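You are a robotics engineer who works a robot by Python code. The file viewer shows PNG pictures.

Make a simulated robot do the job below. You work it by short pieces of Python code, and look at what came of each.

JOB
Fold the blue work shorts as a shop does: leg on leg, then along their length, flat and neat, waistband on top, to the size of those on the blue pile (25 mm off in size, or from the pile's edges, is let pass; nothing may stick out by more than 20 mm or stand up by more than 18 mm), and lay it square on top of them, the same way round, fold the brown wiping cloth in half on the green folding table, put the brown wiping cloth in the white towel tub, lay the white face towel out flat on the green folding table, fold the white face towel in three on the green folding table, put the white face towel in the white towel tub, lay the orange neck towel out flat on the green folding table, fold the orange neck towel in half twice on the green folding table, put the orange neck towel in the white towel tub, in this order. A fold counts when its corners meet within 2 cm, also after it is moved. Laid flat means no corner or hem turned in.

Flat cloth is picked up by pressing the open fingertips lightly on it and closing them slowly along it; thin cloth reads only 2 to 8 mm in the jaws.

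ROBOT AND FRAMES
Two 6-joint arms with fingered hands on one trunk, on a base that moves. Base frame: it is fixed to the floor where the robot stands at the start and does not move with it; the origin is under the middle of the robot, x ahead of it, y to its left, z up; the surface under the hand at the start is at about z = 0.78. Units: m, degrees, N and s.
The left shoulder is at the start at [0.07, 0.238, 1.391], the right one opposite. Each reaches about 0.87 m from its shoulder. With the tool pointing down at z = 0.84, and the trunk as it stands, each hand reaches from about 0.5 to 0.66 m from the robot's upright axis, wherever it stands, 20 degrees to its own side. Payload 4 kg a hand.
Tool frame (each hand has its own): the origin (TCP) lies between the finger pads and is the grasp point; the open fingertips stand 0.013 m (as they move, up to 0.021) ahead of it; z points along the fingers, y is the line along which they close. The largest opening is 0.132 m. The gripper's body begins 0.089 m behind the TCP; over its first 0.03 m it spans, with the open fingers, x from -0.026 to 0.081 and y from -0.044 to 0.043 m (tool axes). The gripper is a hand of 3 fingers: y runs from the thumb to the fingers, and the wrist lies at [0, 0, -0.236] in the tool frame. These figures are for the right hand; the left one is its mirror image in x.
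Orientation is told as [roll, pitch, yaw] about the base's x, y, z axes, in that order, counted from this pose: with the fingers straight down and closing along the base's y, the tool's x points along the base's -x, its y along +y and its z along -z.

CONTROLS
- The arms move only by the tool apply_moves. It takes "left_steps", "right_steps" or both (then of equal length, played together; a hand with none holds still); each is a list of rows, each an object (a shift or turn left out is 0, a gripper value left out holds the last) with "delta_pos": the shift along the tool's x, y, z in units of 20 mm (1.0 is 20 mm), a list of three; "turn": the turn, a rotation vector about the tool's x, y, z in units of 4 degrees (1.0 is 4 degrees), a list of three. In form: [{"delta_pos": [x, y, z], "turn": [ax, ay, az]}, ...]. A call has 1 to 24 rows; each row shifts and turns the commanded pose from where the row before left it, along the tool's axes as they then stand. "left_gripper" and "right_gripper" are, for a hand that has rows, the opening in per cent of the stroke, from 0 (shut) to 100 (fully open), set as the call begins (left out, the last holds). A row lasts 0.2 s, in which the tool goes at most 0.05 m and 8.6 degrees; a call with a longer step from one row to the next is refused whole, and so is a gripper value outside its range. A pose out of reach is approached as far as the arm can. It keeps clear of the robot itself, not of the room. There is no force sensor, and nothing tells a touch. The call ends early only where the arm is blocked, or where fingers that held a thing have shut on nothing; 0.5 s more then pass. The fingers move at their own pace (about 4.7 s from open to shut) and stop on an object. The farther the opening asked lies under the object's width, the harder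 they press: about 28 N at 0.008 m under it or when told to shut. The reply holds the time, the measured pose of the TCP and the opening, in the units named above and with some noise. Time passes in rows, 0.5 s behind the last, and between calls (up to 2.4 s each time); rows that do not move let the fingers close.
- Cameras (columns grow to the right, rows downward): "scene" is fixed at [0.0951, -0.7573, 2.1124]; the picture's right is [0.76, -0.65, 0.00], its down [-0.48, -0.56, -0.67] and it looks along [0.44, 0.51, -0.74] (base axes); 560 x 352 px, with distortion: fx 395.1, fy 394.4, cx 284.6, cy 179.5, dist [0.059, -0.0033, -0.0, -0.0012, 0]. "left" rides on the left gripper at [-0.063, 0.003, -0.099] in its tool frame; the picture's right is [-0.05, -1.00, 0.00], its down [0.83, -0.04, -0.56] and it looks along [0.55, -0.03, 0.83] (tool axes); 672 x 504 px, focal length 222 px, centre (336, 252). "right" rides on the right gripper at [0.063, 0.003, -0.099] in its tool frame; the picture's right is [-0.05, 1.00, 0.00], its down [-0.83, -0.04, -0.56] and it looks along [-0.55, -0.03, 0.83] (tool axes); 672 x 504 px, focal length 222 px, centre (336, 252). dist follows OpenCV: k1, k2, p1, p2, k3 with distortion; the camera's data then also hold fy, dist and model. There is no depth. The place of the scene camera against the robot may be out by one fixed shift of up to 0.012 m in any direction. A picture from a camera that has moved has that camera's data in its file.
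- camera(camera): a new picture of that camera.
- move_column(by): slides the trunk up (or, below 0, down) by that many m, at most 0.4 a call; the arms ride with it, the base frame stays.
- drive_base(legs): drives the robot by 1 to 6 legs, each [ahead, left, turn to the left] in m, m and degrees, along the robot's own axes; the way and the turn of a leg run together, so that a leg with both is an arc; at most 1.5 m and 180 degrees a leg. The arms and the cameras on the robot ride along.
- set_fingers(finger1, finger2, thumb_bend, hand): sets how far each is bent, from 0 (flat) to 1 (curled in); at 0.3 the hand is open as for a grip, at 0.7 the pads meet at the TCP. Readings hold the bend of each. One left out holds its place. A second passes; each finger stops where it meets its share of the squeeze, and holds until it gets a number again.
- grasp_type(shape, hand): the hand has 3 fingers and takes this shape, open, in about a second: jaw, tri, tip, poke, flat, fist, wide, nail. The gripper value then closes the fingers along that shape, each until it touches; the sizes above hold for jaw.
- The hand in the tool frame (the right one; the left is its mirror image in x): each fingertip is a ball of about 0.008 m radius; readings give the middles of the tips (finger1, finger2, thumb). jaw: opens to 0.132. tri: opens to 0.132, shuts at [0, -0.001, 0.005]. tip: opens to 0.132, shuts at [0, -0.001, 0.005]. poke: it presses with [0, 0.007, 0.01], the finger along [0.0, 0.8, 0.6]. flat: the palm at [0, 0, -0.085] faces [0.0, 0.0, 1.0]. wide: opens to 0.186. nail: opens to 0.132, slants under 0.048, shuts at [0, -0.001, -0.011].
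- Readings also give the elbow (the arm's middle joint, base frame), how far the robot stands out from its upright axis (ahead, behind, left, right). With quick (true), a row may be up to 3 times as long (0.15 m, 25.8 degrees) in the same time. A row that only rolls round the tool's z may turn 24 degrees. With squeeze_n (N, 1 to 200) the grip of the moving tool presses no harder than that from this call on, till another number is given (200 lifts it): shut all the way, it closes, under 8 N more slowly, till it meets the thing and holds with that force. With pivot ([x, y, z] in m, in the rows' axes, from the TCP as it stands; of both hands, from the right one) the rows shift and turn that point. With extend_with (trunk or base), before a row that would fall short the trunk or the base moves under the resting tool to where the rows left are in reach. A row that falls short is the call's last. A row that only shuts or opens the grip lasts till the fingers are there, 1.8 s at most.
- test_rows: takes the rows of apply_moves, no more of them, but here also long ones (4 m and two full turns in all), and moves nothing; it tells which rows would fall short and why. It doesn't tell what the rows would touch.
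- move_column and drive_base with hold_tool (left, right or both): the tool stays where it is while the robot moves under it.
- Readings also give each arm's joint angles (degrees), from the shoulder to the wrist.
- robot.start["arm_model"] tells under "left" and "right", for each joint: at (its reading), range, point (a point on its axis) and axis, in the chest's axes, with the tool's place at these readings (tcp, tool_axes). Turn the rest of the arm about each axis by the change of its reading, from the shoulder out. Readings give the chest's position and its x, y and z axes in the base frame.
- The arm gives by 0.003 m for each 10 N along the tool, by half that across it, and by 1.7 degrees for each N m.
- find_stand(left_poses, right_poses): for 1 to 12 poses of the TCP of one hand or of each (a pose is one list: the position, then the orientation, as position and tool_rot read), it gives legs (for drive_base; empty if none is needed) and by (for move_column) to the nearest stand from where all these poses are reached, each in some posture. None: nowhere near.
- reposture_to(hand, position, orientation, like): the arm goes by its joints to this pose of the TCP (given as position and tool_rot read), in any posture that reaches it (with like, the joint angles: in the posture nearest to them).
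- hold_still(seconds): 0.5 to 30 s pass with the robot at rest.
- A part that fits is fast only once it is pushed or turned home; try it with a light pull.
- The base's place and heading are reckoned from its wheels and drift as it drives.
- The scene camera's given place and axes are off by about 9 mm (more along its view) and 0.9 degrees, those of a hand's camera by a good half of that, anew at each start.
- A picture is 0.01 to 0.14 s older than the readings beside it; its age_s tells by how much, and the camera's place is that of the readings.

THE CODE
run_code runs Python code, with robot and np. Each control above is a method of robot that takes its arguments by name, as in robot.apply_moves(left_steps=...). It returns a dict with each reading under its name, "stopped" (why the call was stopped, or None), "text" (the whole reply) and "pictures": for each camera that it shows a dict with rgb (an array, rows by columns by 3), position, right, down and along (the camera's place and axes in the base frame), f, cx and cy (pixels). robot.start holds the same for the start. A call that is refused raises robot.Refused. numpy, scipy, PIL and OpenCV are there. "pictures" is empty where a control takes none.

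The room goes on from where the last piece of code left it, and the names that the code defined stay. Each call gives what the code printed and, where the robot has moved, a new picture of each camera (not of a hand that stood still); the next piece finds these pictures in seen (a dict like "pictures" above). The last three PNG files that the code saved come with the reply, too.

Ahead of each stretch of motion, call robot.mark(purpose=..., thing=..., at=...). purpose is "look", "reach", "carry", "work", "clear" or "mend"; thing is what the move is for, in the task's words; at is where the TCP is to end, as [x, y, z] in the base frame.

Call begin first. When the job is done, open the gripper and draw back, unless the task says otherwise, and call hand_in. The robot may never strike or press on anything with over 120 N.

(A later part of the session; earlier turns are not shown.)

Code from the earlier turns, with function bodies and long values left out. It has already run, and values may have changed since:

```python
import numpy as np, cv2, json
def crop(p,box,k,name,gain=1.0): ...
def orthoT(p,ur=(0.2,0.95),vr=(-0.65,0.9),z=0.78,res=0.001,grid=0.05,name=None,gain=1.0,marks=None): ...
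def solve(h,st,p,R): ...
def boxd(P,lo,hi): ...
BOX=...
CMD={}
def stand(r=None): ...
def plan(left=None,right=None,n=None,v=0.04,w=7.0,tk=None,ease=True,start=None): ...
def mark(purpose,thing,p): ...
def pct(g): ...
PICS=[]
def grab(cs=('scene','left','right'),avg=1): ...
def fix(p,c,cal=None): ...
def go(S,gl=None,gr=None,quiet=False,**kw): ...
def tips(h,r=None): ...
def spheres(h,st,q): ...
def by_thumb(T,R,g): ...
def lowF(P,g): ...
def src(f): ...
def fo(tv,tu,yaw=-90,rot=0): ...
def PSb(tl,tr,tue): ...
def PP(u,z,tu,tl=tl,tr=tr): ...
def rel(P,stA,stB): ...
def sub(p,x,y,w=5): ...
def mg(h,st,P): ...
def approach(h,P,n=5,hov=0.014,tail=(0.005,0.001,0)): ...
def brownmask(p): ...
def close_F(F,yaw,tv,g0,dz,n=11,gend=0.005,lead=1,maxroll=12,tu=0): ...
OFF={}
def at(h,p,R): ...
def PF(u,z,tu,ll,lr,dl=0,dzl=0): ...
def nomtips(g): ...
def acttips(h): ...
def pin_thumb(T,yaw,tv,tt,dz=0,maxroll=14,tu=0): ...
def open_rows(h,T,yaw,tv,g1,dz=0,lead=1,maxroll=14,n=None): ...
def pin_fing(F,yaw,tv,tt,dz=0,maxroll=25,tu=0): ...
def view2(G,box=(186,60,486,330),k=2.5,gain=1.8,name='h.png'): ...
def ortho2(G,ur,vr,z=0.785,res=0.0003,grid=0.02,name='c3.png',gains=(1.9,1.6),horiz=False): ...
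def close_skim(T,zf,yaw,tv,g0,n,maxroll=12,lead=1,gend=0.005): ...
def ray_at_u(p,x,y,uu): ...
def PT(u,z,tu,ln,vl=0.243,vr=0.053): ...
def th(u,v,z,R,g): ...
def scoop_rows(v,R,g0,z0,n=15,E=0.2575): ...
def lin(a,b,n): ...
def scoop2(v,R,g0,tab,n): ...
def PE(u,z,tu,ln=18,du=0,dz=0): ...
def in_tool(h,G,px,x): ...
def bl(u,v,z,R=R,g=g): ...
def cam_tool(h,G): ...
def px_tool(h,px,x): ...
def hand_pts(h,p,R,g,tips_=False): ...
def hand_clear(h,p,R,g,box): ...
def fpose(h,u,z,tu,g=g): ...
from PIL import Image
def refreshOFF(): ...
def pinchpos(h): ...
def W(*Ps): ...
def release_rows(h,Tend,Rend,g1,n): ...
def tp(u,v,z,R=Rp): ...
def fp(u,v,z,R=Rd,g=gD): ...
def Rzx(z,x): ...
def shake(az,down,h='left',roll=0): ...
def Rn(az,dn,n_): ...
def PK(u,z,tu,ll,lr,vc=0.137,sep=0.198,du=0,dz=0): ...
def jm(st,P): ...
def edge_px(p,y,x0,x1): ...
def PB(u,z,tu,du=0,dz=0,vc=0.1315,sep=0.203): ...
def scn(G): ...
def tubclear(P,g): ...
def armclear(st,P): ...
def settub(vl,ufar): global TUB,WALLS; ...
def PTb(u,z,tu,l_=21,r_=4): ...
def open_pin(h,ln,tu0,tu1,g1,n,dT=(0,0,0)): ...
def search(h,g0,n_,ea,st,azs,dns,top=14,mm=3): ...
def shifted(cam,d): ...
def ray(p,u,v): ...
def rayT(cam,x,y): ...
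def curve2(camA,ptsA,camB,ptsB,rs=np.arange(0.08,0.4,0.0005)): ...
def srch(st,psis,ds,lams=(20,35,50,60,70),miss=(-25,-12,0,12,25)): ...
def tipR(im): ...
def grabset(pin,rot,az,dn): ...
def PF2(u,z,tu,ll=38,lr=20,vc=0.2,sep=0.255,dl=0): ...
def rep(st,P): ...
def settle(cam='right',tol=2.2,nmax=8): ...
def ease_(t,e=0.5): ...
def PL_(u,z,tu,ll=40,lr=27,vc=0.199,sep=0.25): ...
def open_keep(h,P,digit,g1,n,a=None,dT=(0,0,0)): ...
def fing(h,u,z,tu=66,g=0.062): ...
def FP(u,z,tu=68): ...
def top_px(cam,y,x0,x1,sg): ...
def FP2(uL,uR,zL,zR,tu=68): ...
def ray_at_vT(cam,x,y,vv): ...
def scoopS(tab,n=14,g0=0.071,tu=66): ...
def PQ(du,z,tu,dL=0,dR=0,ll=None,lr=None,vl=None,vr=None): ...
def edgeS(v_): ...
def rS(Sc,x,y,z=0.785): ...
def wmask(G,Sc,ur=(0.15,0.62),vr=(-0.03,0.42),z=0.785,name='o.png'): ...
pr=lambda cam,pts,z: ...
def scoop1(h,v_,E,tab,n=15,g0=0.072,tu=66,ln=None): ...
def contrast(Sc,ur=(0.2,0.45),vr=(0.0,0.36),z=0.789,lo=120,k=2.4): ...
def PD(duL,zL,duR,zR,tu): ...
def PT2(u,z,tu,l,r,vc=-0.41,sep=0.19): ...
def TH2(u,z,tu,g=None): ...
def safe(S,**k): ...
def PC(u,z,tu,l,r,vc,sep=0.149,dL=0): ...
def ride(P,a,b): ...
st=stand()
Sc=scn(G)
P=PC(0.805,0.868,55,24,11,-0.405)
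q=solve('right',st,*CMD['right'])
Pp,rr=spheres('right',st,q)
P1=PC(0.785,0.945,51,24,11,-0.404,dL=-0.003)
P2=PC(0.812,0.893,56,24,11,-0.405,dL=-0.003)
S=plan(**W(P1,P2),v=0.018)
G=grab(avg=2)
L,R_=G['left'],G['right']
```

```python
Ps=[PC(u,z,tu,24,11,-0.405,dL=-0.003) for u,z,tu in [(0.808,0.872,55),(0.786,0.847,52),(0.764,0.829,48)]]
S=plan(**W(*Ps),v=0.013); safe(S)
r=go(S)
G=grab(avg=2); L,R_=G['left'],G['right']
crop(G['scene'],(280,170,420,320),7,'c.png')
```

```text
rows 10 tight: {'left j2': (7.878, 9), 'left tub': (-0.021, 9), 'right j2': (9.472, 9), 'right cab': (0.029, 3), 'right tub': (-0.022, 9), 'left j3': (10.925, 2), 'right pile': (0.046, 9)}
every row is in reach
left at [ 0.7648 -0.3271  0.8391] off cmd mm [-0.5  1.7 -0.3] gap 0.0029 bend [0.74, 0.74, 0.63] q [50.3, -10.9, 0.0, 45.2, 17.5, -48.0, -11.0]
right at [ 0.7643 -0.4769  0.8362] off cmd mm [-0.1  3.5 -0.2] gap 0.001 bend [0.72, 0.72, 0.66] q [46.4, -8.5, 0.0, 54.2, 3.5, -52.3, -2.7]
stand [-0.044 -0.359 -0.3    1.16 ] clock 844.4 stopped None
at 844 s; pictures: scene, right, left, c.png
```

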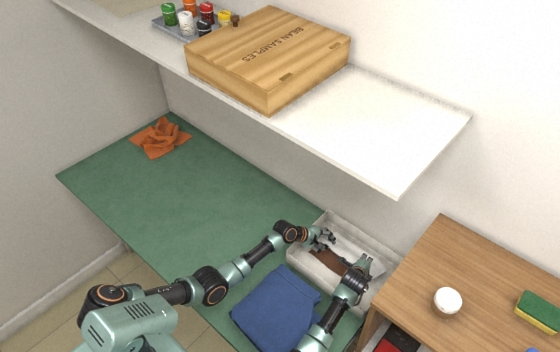

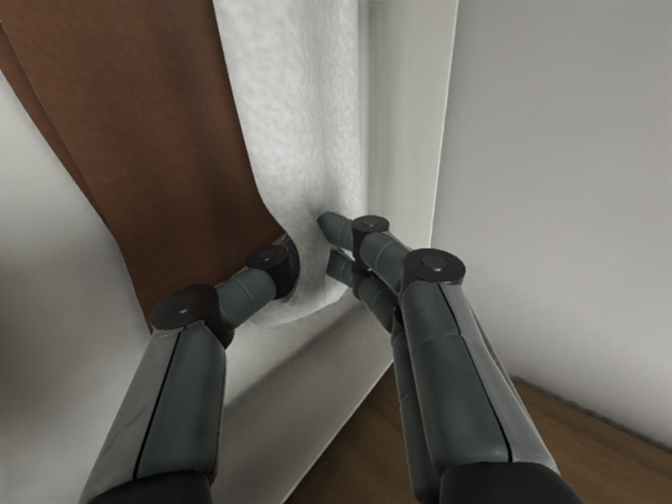

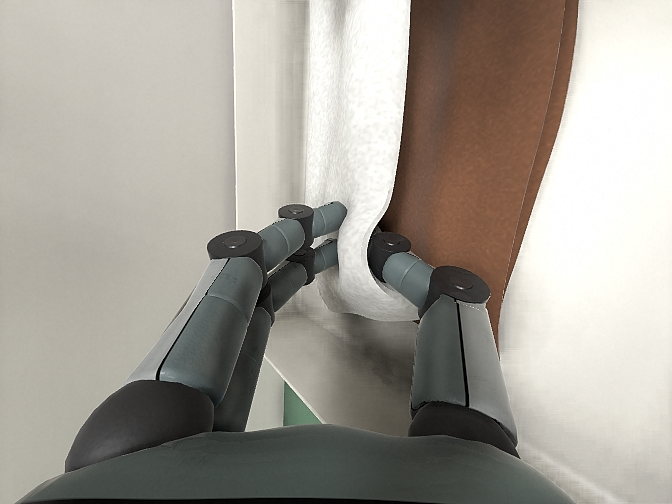

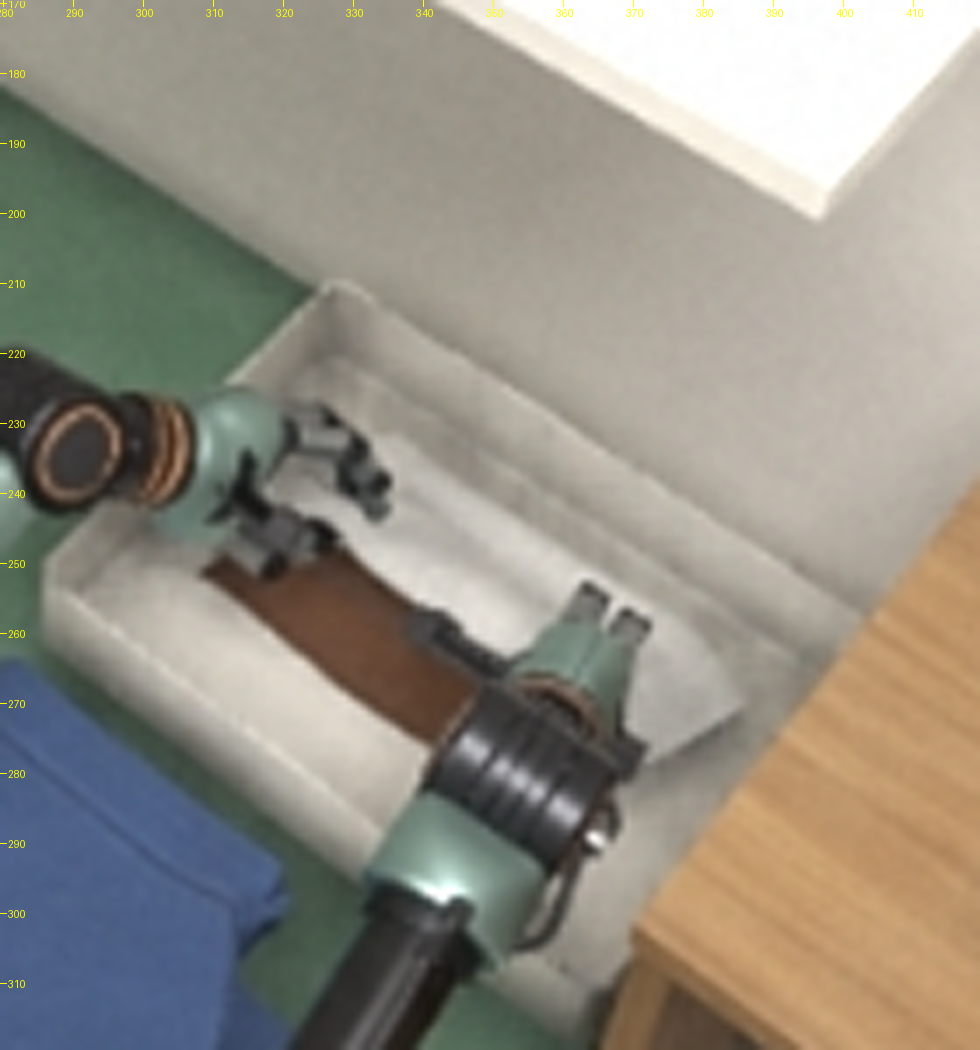

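```python
crop(L,(240,0,480,360),3,'a.png',gain=0.95);crop(R_,(180,0,440,380),3,'b.png',gain=1.1)
print(pr(L,[(308,5),(307,100),(305,190),(322,305),(417,318)],0.797), pr(R_,[(358,5),(360,100),(360,200),(345,292),(262,326)],0.797))
```

```text
[[0.853, -0.504], [0.85, -0.434], [0.849, -0.359], [0.818, -0.259], [0.731, -0.282]] [[0.843, -0.345], [0.843, -0.395], [0.841, -0.466], [0.816, -0.544], [0.736, -0.527]]
at 844 s; pictures: a.png, b.png
```

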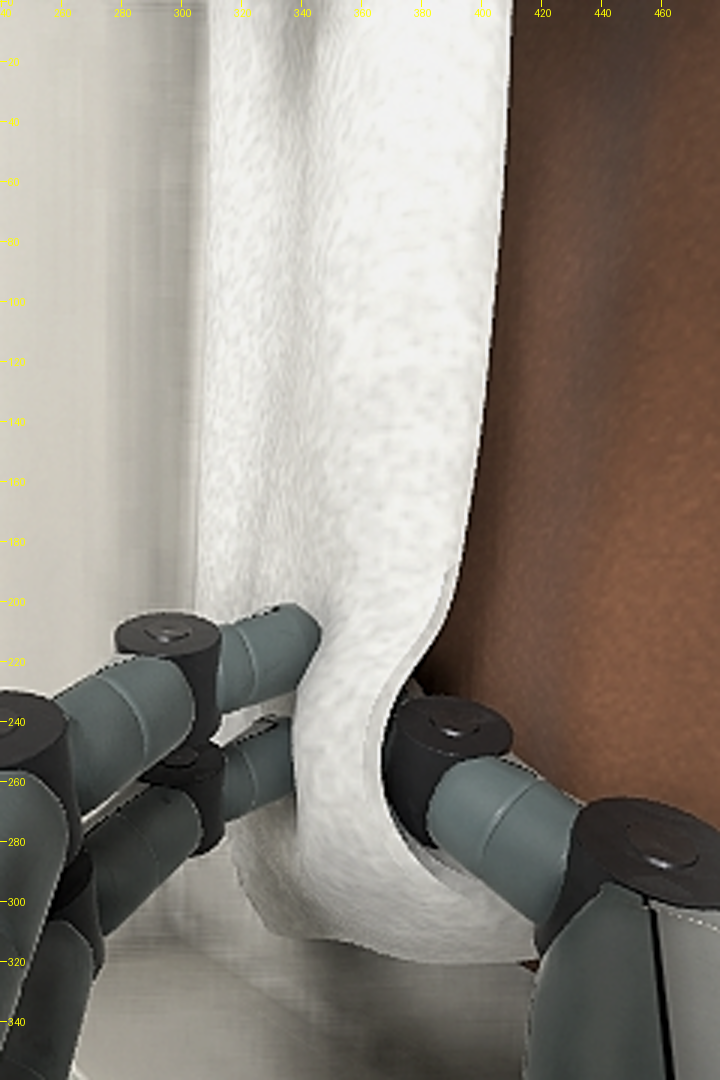

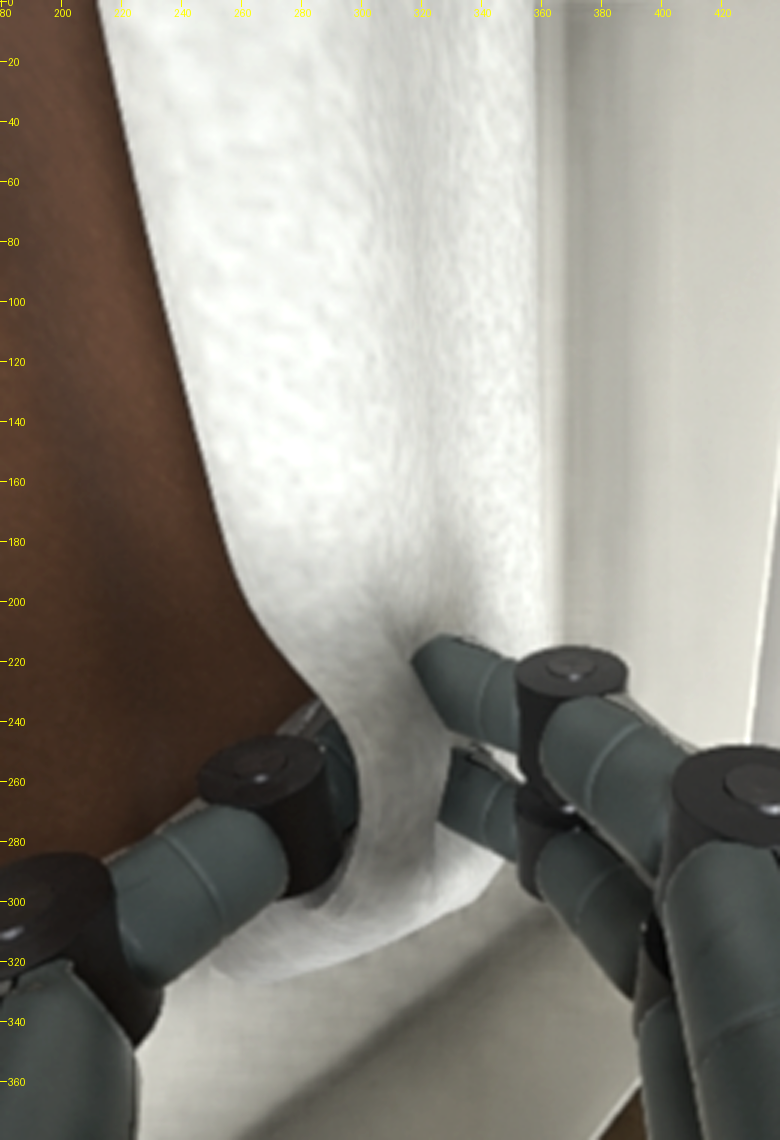

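```python
Pf=PC(0.742,0.8155,43,24,11,-0.405,dL=-0.003)
Ps=[PC(0.752,0.821,45.5,24,11,-0.405,dL=-0.003),Pf]
S=plan(**W(*Ps),v=0.009); safe(S)
r=go(S)
G=grab(avg=2); L,R_=G['left'],G['right']
crop(G['scene'],(280,170,420,320),7,'c.png')
for h in('left','right'):
    print(h,tips(h) if True else 0)
    rows=open_keep(h,CMD[h],'thumb',0.045,9); p,R=rows[-1]
    print(p.round(3),tubclear({h:(p,R)},0.045),rep(stand(),{h:(p,R)}))
    Pp,rr=hand_pts(h,p,R,0.045,True); print('lowest',(Pp[:,2]-rr).min().round(4), Pp[:12].round(3).tolist())
```

```text
rows 4 tight: {'left j2': (7.063, 3), 'left tub': (-0.032, 3), 'right j2': (8.817, 3), 'right cab': (0.03, 0), 'right pile': (0.04, 3), 'right tub': (-0.032, 3)}
every row is in reach
left at [ 0.7438 -0.3272  0.8257] off cmd mm [-0.4  1.7  0.2] gap 0.0032 bend [0.74, 0.74, 0.63] q [48.2, -11.1, 0.0, 49.0, 16.0, -54.5, -8.1]
right at [ 0.7423 -0.4773  0.8231] off cmd mm [-0.8  3.2  0.3] gap 0.001 bend [0.72, 0.72, 0.66] q [44.4, -8.6, 0.0, 57.9, 3.2, -58.8, -2.0]
stand [-0.045 -0.359 -0.3    1.16 ] clock 845.5 stopped None
left [[ 0.7413 -0.3397  0.8252]
 [ 0.7481 -0.318   0.8181]
 [ 0.7312 -0.3288  0.8094]]
[ 0.751 -0.329  0.833] {'near': 0.039, 'left': 0.029, 'right': 0.216, 'far': 0.071, 'floor': 0.021} l:[52, -11, 43, 17, -53, -8] m7
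lowest 0.8008 [[0.731, -0.33, 0.809], [0.725, -0.327, 0.812], [0.719, -0.324, 0.816], [0.713, -0.321, 0.819], [0.713, -0.321, 0.819], [0.704, -0.318, 0.822], [0.694, -0.314, 0.825], [0.684, -0.31, 0.829], [0.684, -0.31, 0.829], [0.68, -0.303, 0.843], [0.676, -0.297, 0.858], [0.672, -0.291, 0.874]]
right [[ 0.7455 -0.4657  0.8245]
 [ 0.7503 -0.488   0.8196]
 [ 0.7345 -0.4764  0.8102]]
[ 0.755 -0.48   0.834] {'near': 0.041, 'left': 0.188, 'right': 0.053, 'far': 0.07, 'floor': 0.022} r:[49, -8, 51, 4, -57, -1] m9
lowest 0.8016 [[0.735, -0.48, 0.81], [0.728, -0.481, 0.813], [0.722, -0.482, 0.817], [0.716, -0.484, 0.821], [0.716, -0.484, 0.821], [0.706, -0.486, 0.825], [0.696, -0.487, 0.828], [0.685, -0.489, 0.832], [0.685, -0.489, 0.832], [0.681, -0.492, 0.848], [0.676, -0.495, 0.863], [0.671, -0.498, 0.879]]
at 846 s; pictures: scene, right, left, c.png
```

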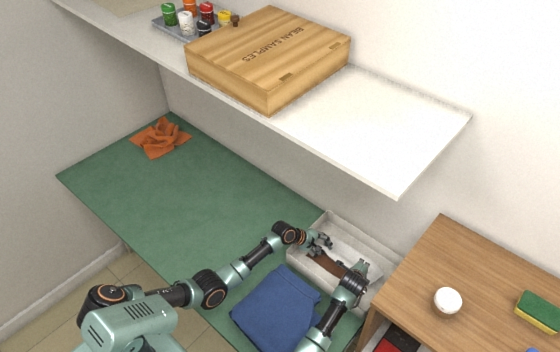

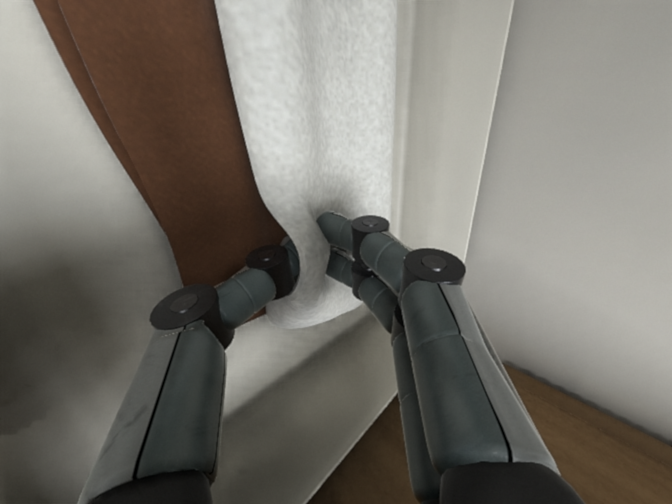

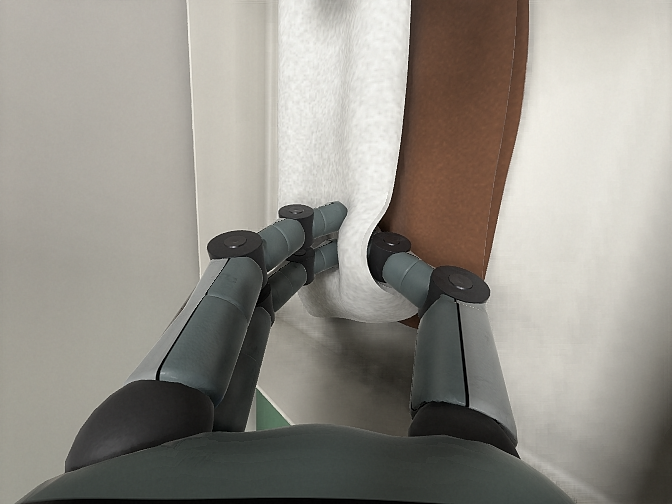

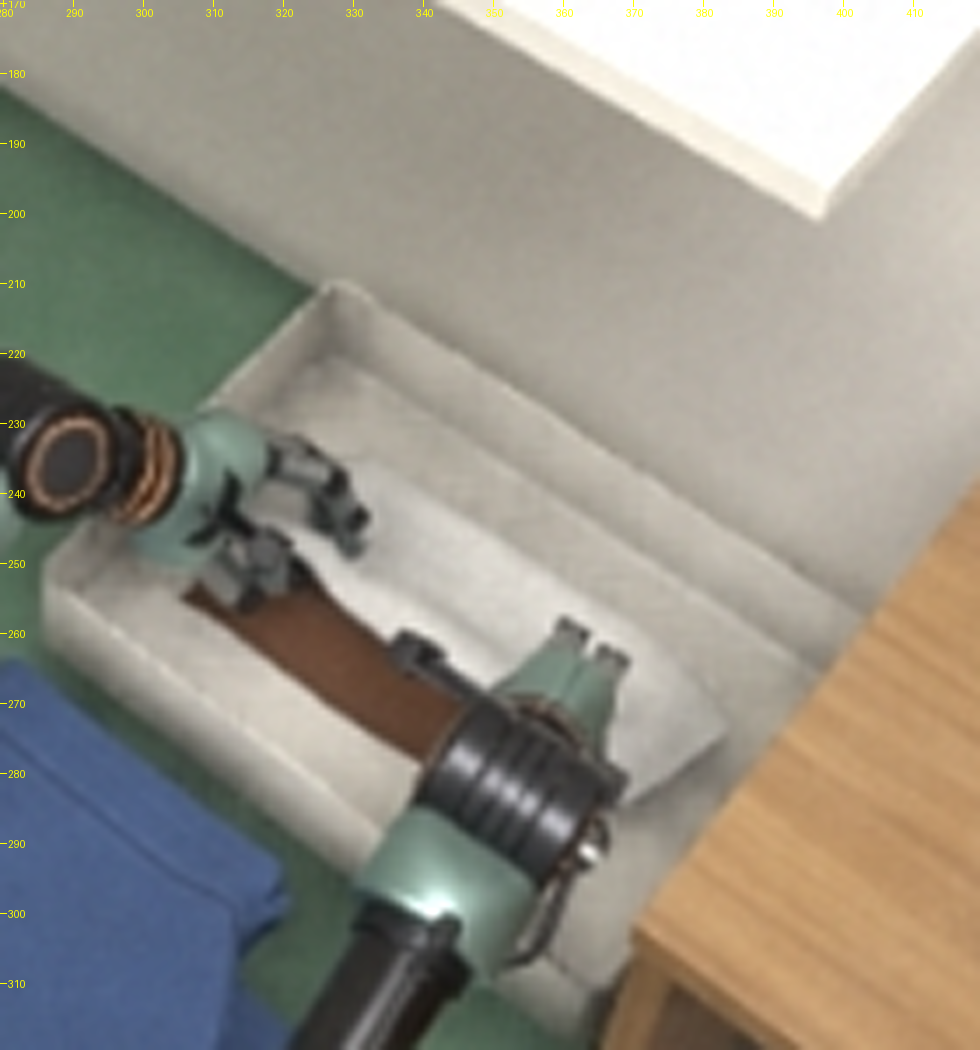

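```python
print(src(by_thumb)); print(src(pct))
g1=0.05
S={}
for h,ln in(('left',-24),('right',11)):
    rows=open_keep(h,CMD[h],'thumb',g1,10)
    p,R=rows[-1]; T0=p+R@nomtips(g1)[2]
    for du,dz,tu in [(-0.004,-0.001,42),(-0.012,-0.002,40),(-0.022,-0.003,37),(-0.032,-0.002,34),(-0.038,0.002,32),(-0.041,0.010,31),(-0.042,0.022,31)]:
        Ri=fo(ln,tu); rows.append((T0+[du,0,dz]-Ri@nomtips(g1)[2],Ri))
    S[h]=rows
for i in range(9,17):
    P={h:S[h][i] for h in S}; print(i,tubclear(P,g1),rep(stand(),P),armclear(stand(),P))
safe(S)
```

```text
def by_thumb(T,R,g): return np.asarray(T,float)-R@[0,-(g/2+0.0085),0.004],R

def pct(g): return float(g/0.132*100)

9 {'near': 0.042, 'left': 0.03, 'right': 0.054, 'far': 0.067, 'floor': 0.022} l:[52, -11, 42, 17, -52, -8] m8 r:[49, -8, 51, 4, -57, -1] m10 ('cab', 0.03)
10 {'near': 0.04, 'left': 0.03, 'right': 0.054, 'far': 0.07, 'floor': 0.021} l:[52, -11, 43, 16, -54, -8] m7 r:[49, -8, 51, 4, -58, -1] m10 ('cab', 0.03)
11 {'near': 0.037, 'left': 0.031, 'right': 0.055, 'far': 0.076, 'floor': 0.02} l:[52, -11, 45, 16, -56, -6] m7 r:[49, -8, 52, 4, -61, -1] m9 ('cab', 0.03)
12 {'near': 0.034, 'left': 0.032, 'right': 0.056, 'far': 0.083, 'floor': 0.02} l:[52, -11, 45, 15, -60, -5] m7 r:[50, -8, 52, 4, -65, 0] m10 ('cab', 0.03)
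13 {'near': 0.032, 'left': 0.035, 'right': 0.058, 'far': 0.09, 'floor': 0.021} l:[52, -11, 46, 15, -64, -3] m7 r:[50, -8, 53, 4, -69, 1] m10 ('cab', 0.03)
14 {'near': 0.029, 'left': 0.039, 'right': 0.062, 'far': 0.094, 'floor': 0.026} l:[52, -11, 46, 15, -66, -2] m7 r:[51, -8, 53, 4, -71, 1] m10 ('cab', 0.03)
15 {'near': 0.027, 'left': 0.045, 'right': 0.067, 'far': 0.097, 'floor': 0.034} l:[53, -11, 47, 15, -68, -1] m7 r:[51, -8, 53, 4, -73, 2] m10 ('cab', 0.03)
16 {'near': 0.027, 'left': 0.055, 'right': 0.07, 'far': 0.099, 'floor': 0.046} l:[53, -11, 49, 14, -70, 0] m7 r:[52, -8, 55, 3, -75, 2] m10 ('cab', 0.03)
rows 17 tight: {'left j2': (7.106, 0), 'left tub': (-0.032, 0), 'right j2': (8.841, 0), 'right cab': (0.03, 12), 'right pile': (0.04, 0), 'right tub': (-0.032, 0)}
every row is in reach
at 846 s; pictures: scene
```

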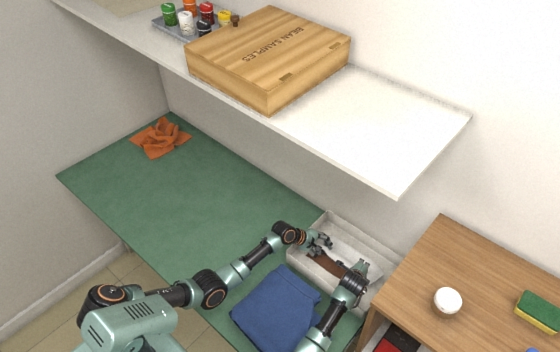

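```python
mark('clear','white face towel',S['left'][14][0])
r=go({h:S[h][:14] for h in S},gl=pct(g1),gr=pct(g1))
G=grab(avg=2); L,R_=G['left'],G['right']
crop(G['scene'],(280,170,420,320),7,'c.png')
```

```text
left at [ 0.7242 -0.3277  0.829 ] off cmd mm [-0.8  0.9  0.3] gap 0.0509 bend [0.55, 0.55, 0.55] q [50.7, -11.2, 0.0, 49.0, 14.4, -65.2, -2.4]
right at [ 0.7279 -0.4778  0.8302] off cmd mm [-0.6  2.5  0.4] gap 0.0506 bend [0.55, 0.55, 0.55] q [49.1, -8.5, 0.0, 55.1, 3.1, -69.8, 0.9]
stand [-0.044 -0.359 -0.3    1.16 ] clock 850.1 stopped None
at 850 s; pictures: scene, right, left, c.png
```

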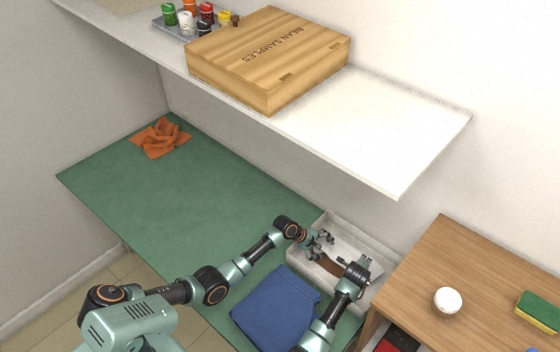

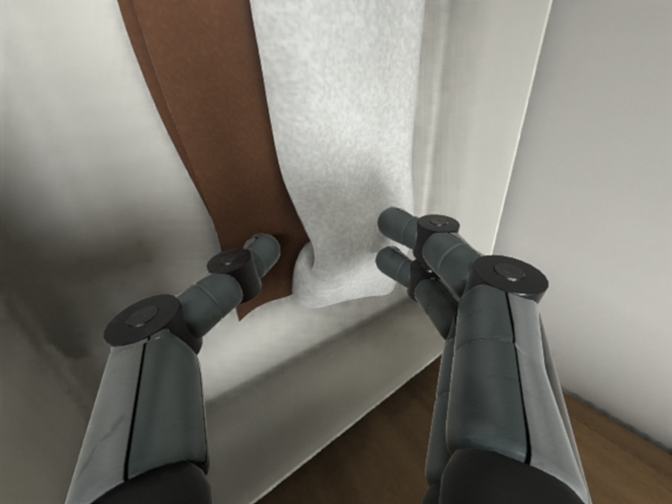

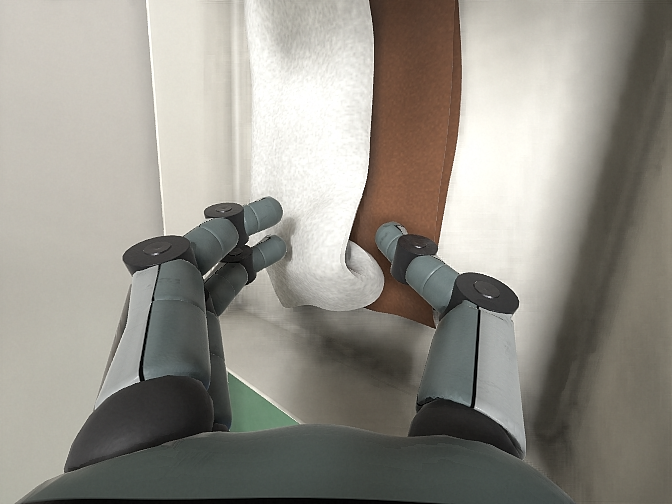

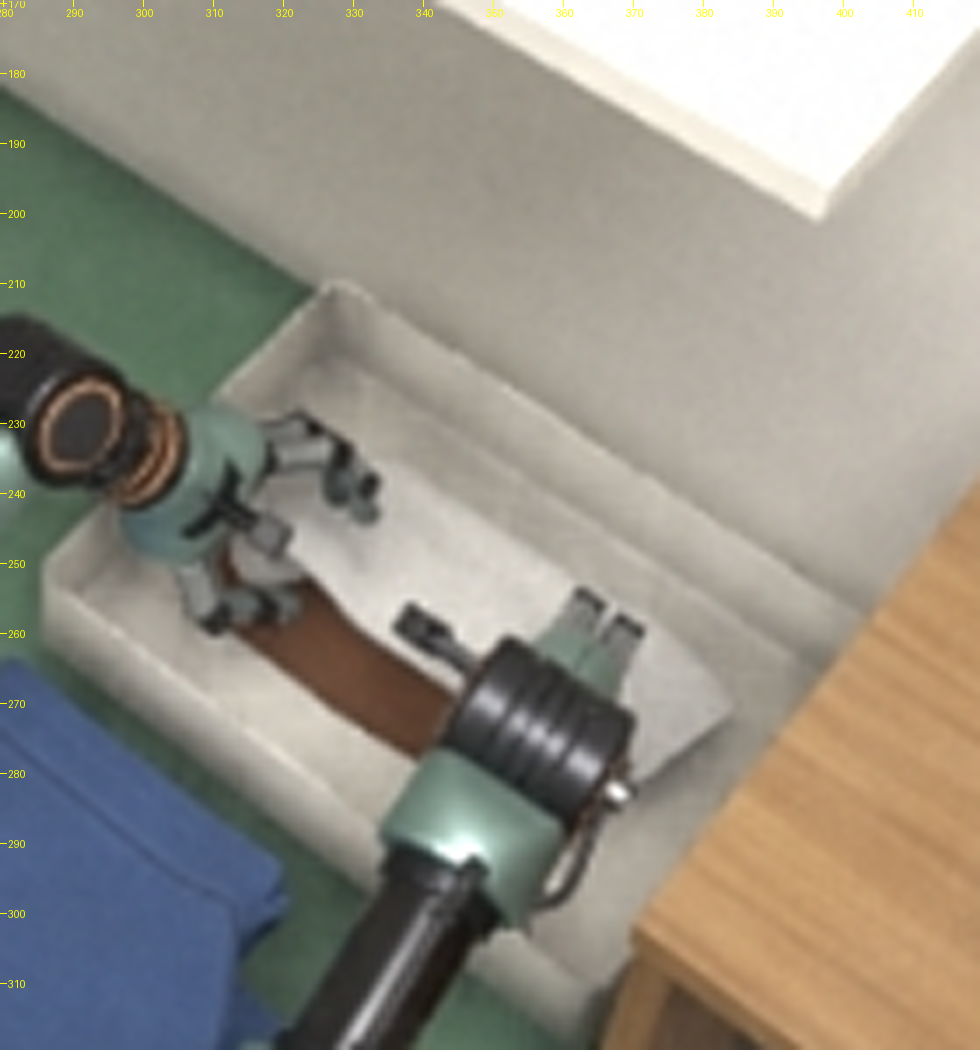

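```python
crop(L,(220,120,480,360),4,'a.png',gain=0.95)
Pa={h:S[h][16] for h in S}
Pb=PT2(0.715,0.915,30,24,11,-0.405,0.16)
S2=plan(**W(Pa,Pb),v=0.025); safe(S2)
mark('clear','white face towel',Pb['left'][0])
r=go(S2)
G=grab(avg=3); L,R_=G['left'],G['right']
crop(G['scene'],(280,170,420,320),7,'c.png')
```

```text
rows 5 tight: {'left j2': (7.506, 0), 'left tub': (-0.014, 0), 'right j2': (10.152, 0), 'right cab': (0.026, 4), 'right tub': (-0.01, 0)}
every row is in reach
left at [ 0.712  -0.3214  0.9202] off cmd mm [-0.7  1.6  1.2] gap 0.0509 bend [0.55, 0.55, 0.55] q [56.0, -11.2, 0.0, 57.7, 13.9, -82.0, 3.7]
right at [ 0.7116 -0.4832  0.9198] off cmd mm [-0.9  2.7  0.5] gap 0.0506 bend [0.55, 0.55, 0.55] q [54.9, -8.4, 0.0, 62.8, 3.5, -87.2, 3.2]
stand [-0.044 -0.359 -0.3    1.16 ] clock 851.7 stopped None
at 852 s; pictures: scene, right, left, a.png, c.png
```

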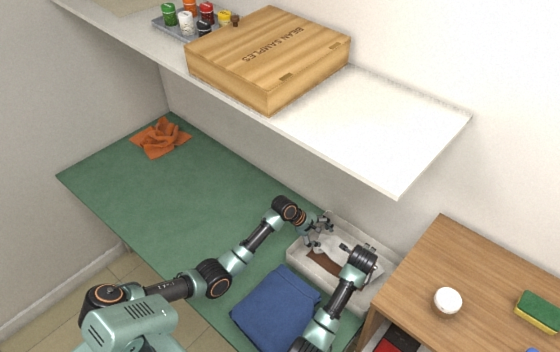

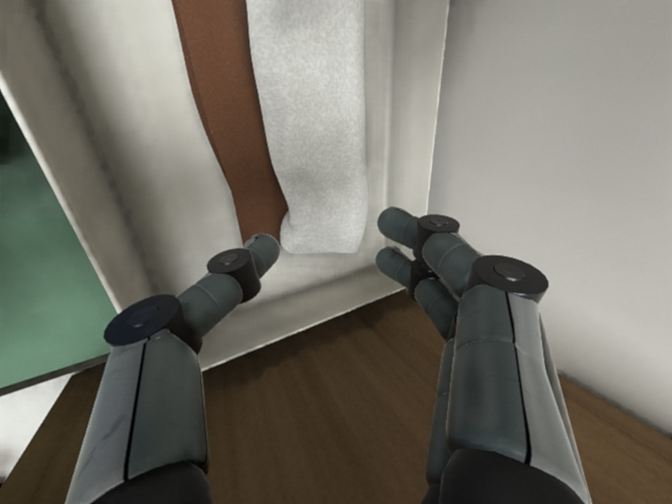

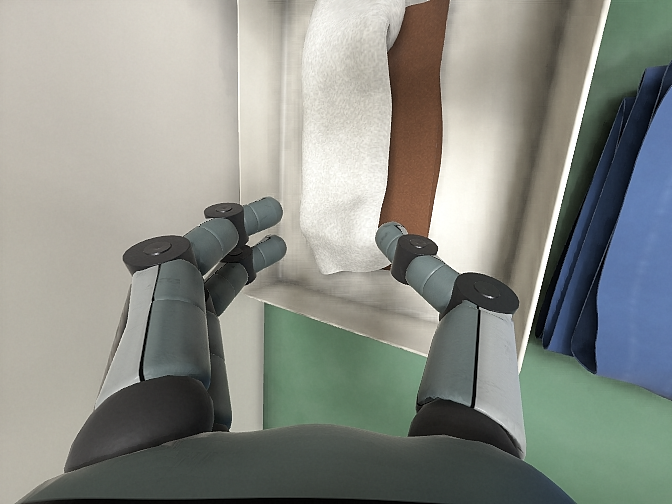

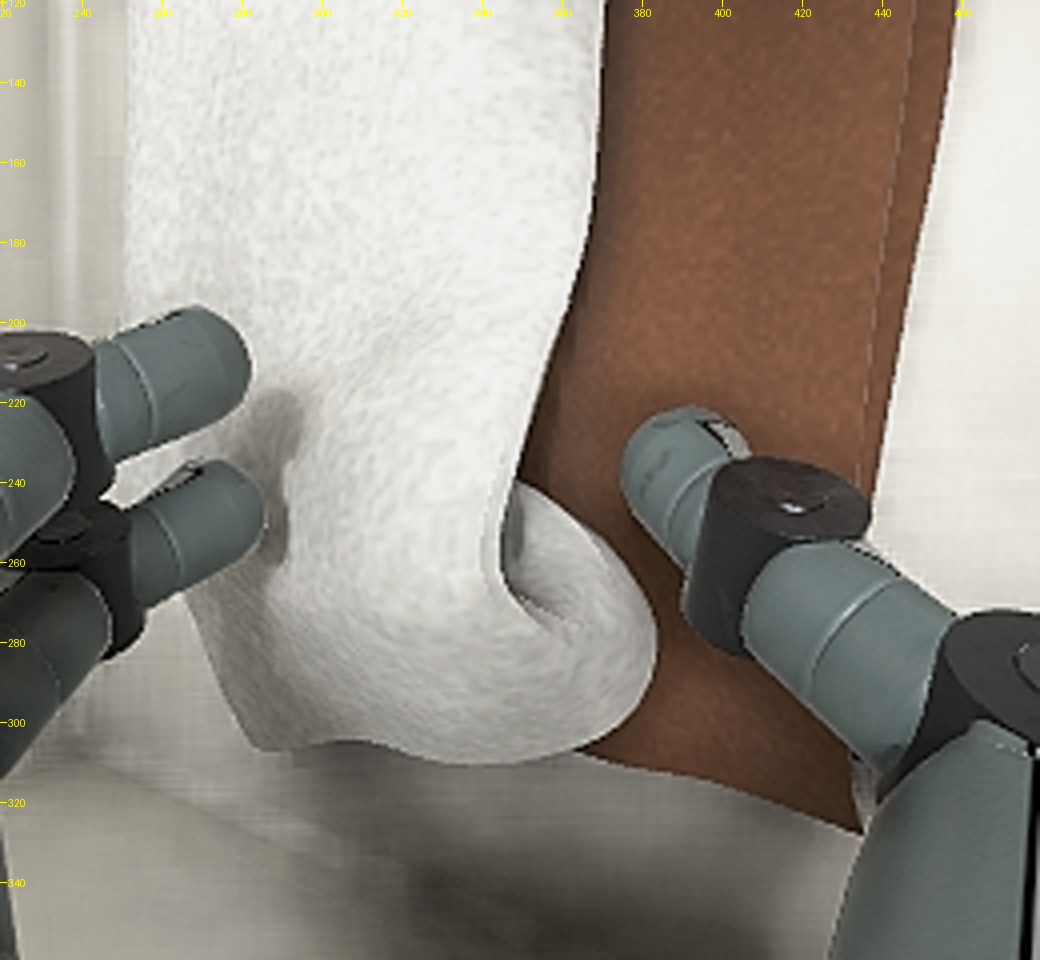

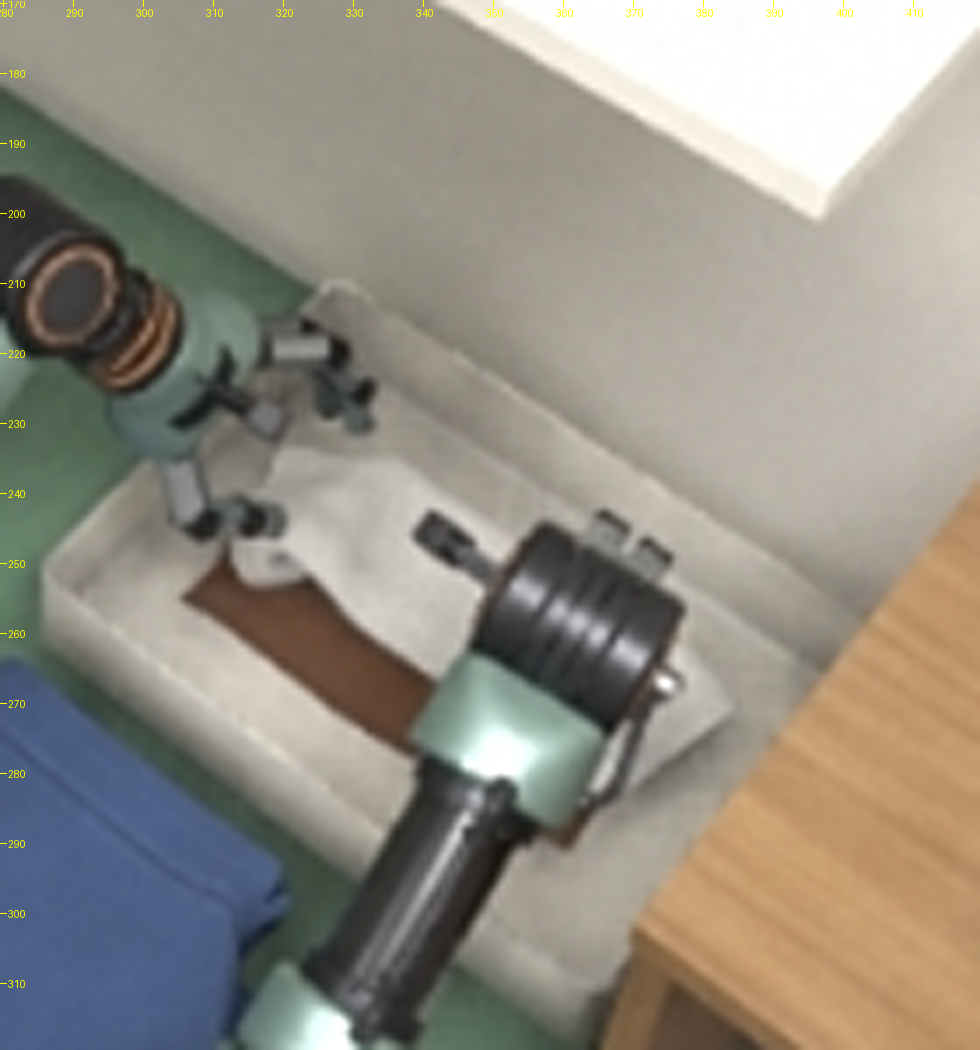

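```python
crop(L,(270,0,470,300),4,'a.png',gain=0.95);crop(R_,(200,0,400,300),4,'b.png',gain=1.1)
a=orthoT(L,(0.62,0.88),(-0.60,-0.22),z=0.80,res=0.0006,grid=0.02); b=orthoT(R_,(0.62,0.88),(-0.60,-0.22),z=0.80,res=0.0006,grid=0.02)
print(type(a),np.shape(a))
Image.fromarray(np.vstack([np.array(a),np.array(b)])).save('c.png')
```

```text
<class 'numpy.ndarray'> (434, 634, 3)
at 852 s; pictures: a.png, b.png, c.png
```

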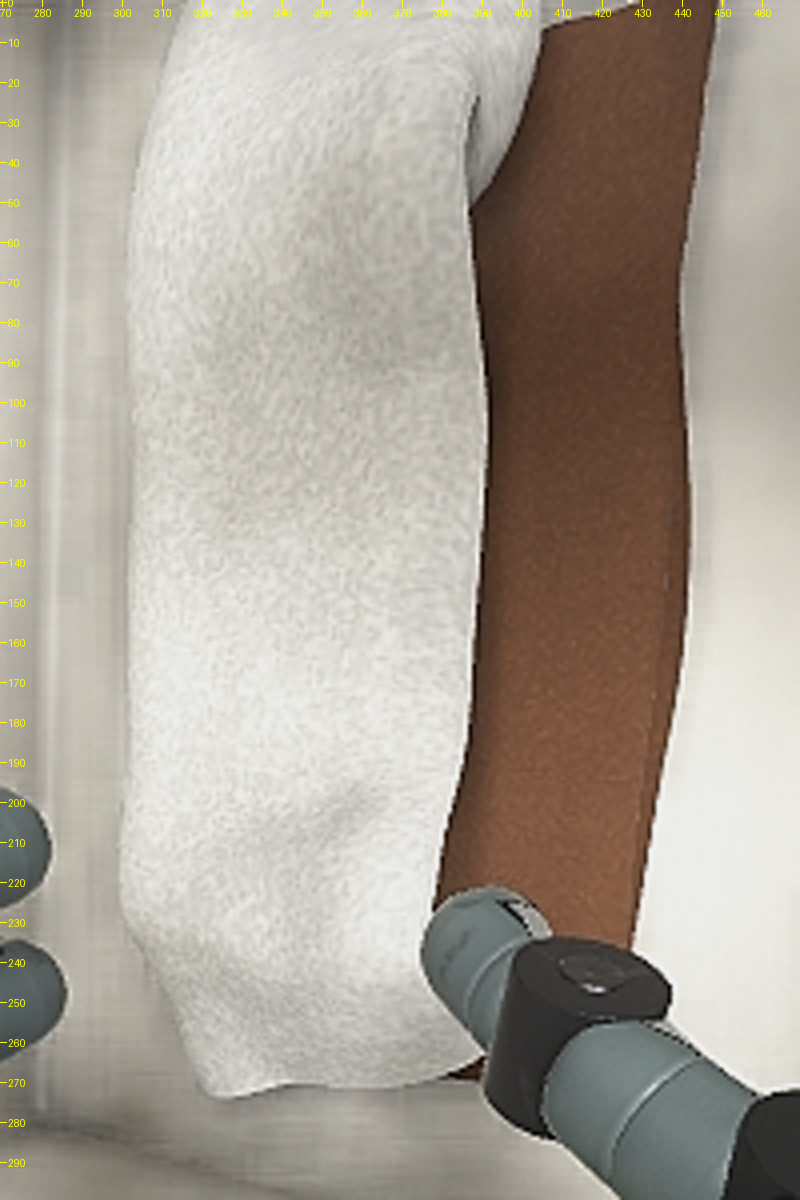

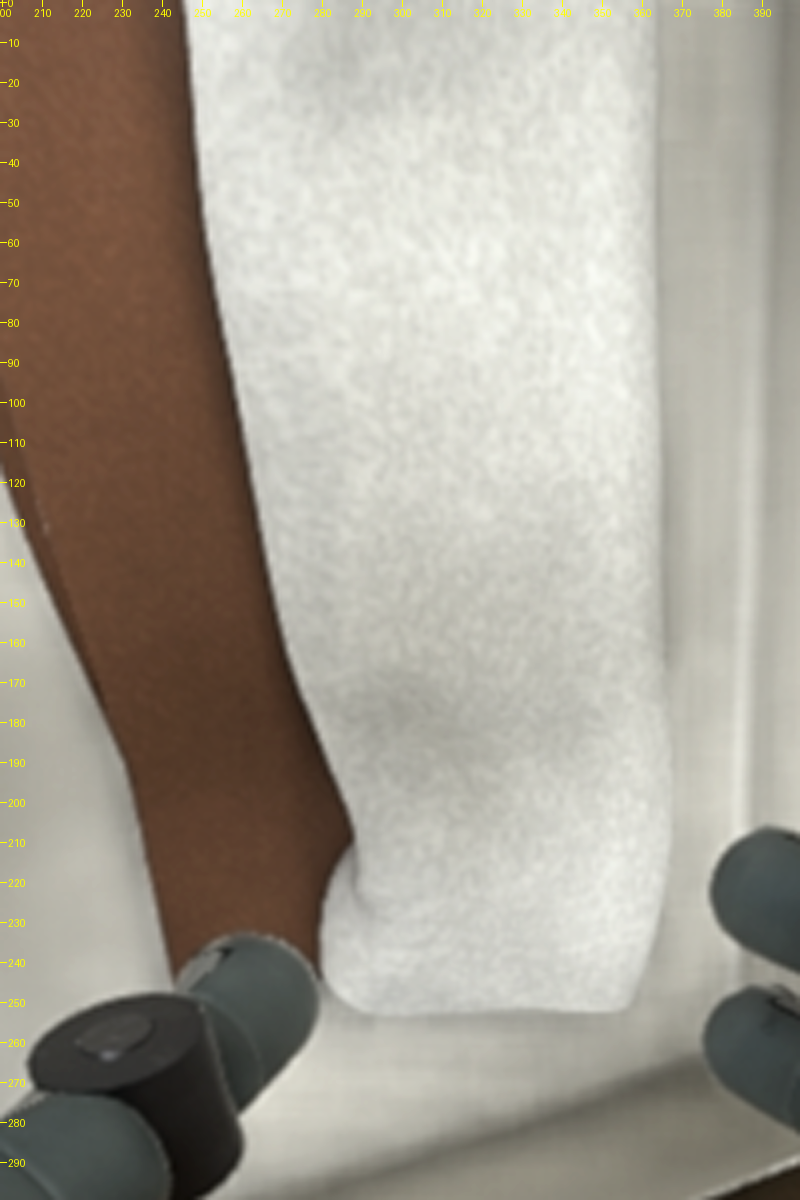

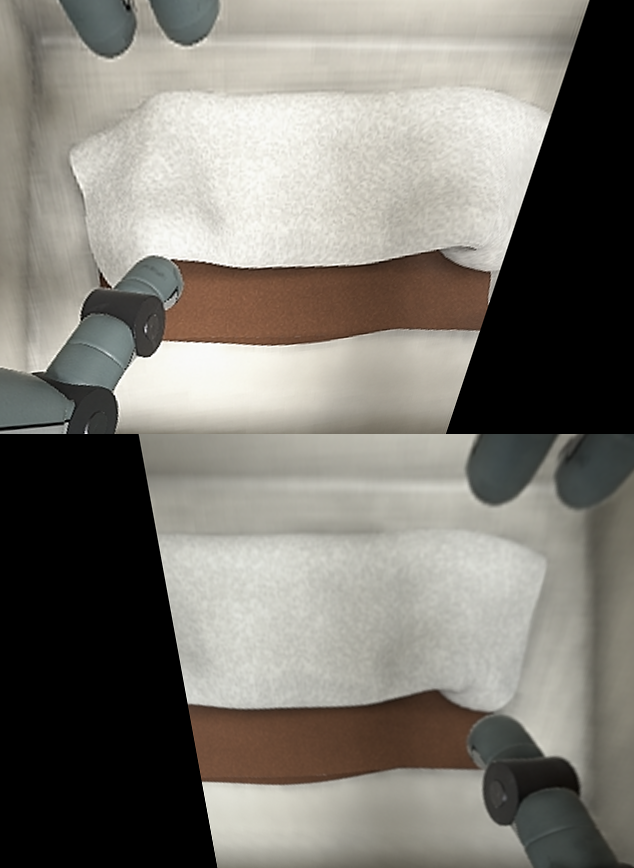

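```python
print([(round(t,1),list(o)) for t,o in PICS[-6:]])
Glow={c:fix(p,c) for c,p in PICS[-2][1].items()}; Ghi=G
def hmap(A,B,ur,vr,zs,res=0.0008,win=7,s1=1.0,s2=4.0):
    sc=[]
    for z in zs:
        ims=[]
        for c in (A,B):
            o=orthoT(c,ur,vr,z=z,res=res,grid=10).astype(np.float32).mean(2); m=(o>1).astype(np.float32)
            d=cv2.GaussianBlur(o,(0,0),s1)-cv2.GaussianBlur(o,(0,0),s2); d=np.clip(d,-6,6)*cv2.erode(m,np.ones((15,15))); ims.append(d)
        a,b=ims; f=lambda x:cv2.GaussianBlur(x,(0,0),win)
        sc.append(f(a*b)/np.sqrt((f(a*a)+0.05)*(f(b*b)+0.05)))
    sc=np.array(sc); return zs[sc.argmax(0)],sc.max(0)
ur=(0.66,0.86); vr=(-0.58,-0.23); zs=np.arange(0.784,0.84,0.001)
outs=[]
for A,B in[(Ghi['left'],Ghi['right']),(Ghi['left'],Glow['left']),(Ghi['right'],Glow['right'])]:
    Z,Q=hmap(A,B,ur,vr,zs); outs.append((Z,Q))
    print('v:   ',' '.join('%5.2f'%v for v in np.arange(-0.26,-0.561,-0.02)))
    for u in np.arange(0.83,0.68,-0.015):
        i=int((ur[1]-u)/0.0008); row=[]
        for v in np.arange(-0.26,-0.561,-0.02):
            j=int((vr[1]-v)/0.0008); row.append('%5d'%round((Z[i,j]-0.786)*1000) if Q[i,j]>0.4 else '    .')
        print('%.3f'%u,' '.join(row))
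```

```text
[(837.7, ['scene', 'left', 'right']), (841.7, ['scene', 'left', 'right']), (844.4, ['scene', 'left', 'right']), (845.5, ['scene', 'left', 'right']), (850.1, ['scene', 'left', 'right']), (851.7, ['scene', 'left', 'right'])]
v:    -0.26 -0.28 -0.30 -0.32 -0.34 -0.36 -0.38 -0.40 -0.42 -0.44 -0.46 -0.48 -0.50 -0.52 -0.54 -0.56
0.830     .     .     .    31     .     .     .     .    53    53    53     .     .    26     .     .
0.815     .     .     .     .     .     .     .     .     .     .     .     .     .    33     .     .
0.800     .     .     .     .     .     .     .     .     .     .     .     .    47    38     .     .
0.785     .     .     .     .     .     .     .     .     .     .     .     .    49     .     .     .
0.770     .     .     .     .     .     .     .     .     .     .     .     .     .     .     .     .
0.755     .     .     .     .     .     .     .     .     .     .     .     .     .     .     .     .
0.740     .     .     .     .     .     .     .     .     .     .     .    -2     .     .     .     .
0.725     .     .     .     .     .     .     .     .     .     .     .    -2     .     .     .     .
0.710     .     .     .     .     .    52    53    51     .     .     .    27    29     .     .     .
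0.695     .     .     .     .     .    52     .     .     .     .    34    37     .     .     .     .
v:    -0.26 -0.28 -0.30 -0.32 -0.34 -0.36 -0.38 -0.40 -0.42 -0.44 -0.46 -0.48 -0.50 -0.52 -0.54 -0.56
0.830     .    46     .     .     .    23     .    14    15    17    25    22     .     .     .     .
0.815     .    53     .     .     .    25    22    17    18    19    22    23     .     .     .     .
0.800     .     .     .     .     .    27    51    50    50    17    21     .     .     .     .     .
0.785     .     .     .     .     .    25    24    22    18    15    20     .     .     .     .     .
0.770    11     .     .     .     .    25    24    21    16    15    19     .     .     .     .     .
0.755    16    18     .     .     .    23    21    19    16    15    18     .     .     .     .     .
0.740    13    21     .    43    35    23    19    17    15    16     .     .     .     .     .     .
0.725     .    18    37    44    29    16    10     9    10    13     .     .     .     .     .     .
0.710     4    12     .     .    33    15    10    11    10    13     .     .     .     .     .     .
0.695     .     .     .     .     .     3     0     0     1    -1     .     .     .     .     .     .
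v:    -0.26 -0.28 -0.30 -0.32 -0.34 -0.36 -0.38 -0.40 -0.42 -0.44 -0.46 -0.48 -0.50 -0.52 -0.54 -0.56
0.830     .     .     .     .     .     .     .     .    14    43     .     .    53     .    48    46
0.815     .     .     .     .     .    23    22    19    17    18    23     .    35     .     .    52
0.800     .     .     .     .     .     .    24    22    20    20    23     .     .     .    18     .
0.785     .     .     .     .     .     .    25    22    19    17     .     .     .     .    18     .
0.770     .     .     .     .     .     .    25    22    18    16    21     .     .     .    17     .
0.755     .     .     .     .     .     .    21    20    17    17    23     .     .    53    17     .
0.740     .     .     .     .     .     .    19    19    18    18    27     .     .     .    17     .
0.725     .     .     .     .     .     .    12    14    12    17    30    40    30    20    18     .
0.710     .     .     .     .     .     .    12    14    13    16    26     .    15     .    11     .
0.695     .     .     .     .     .     .    -1     0     2     0    -2     .     .     .     .     .
at 852 s; pictures: none, as the robot has not moved
```

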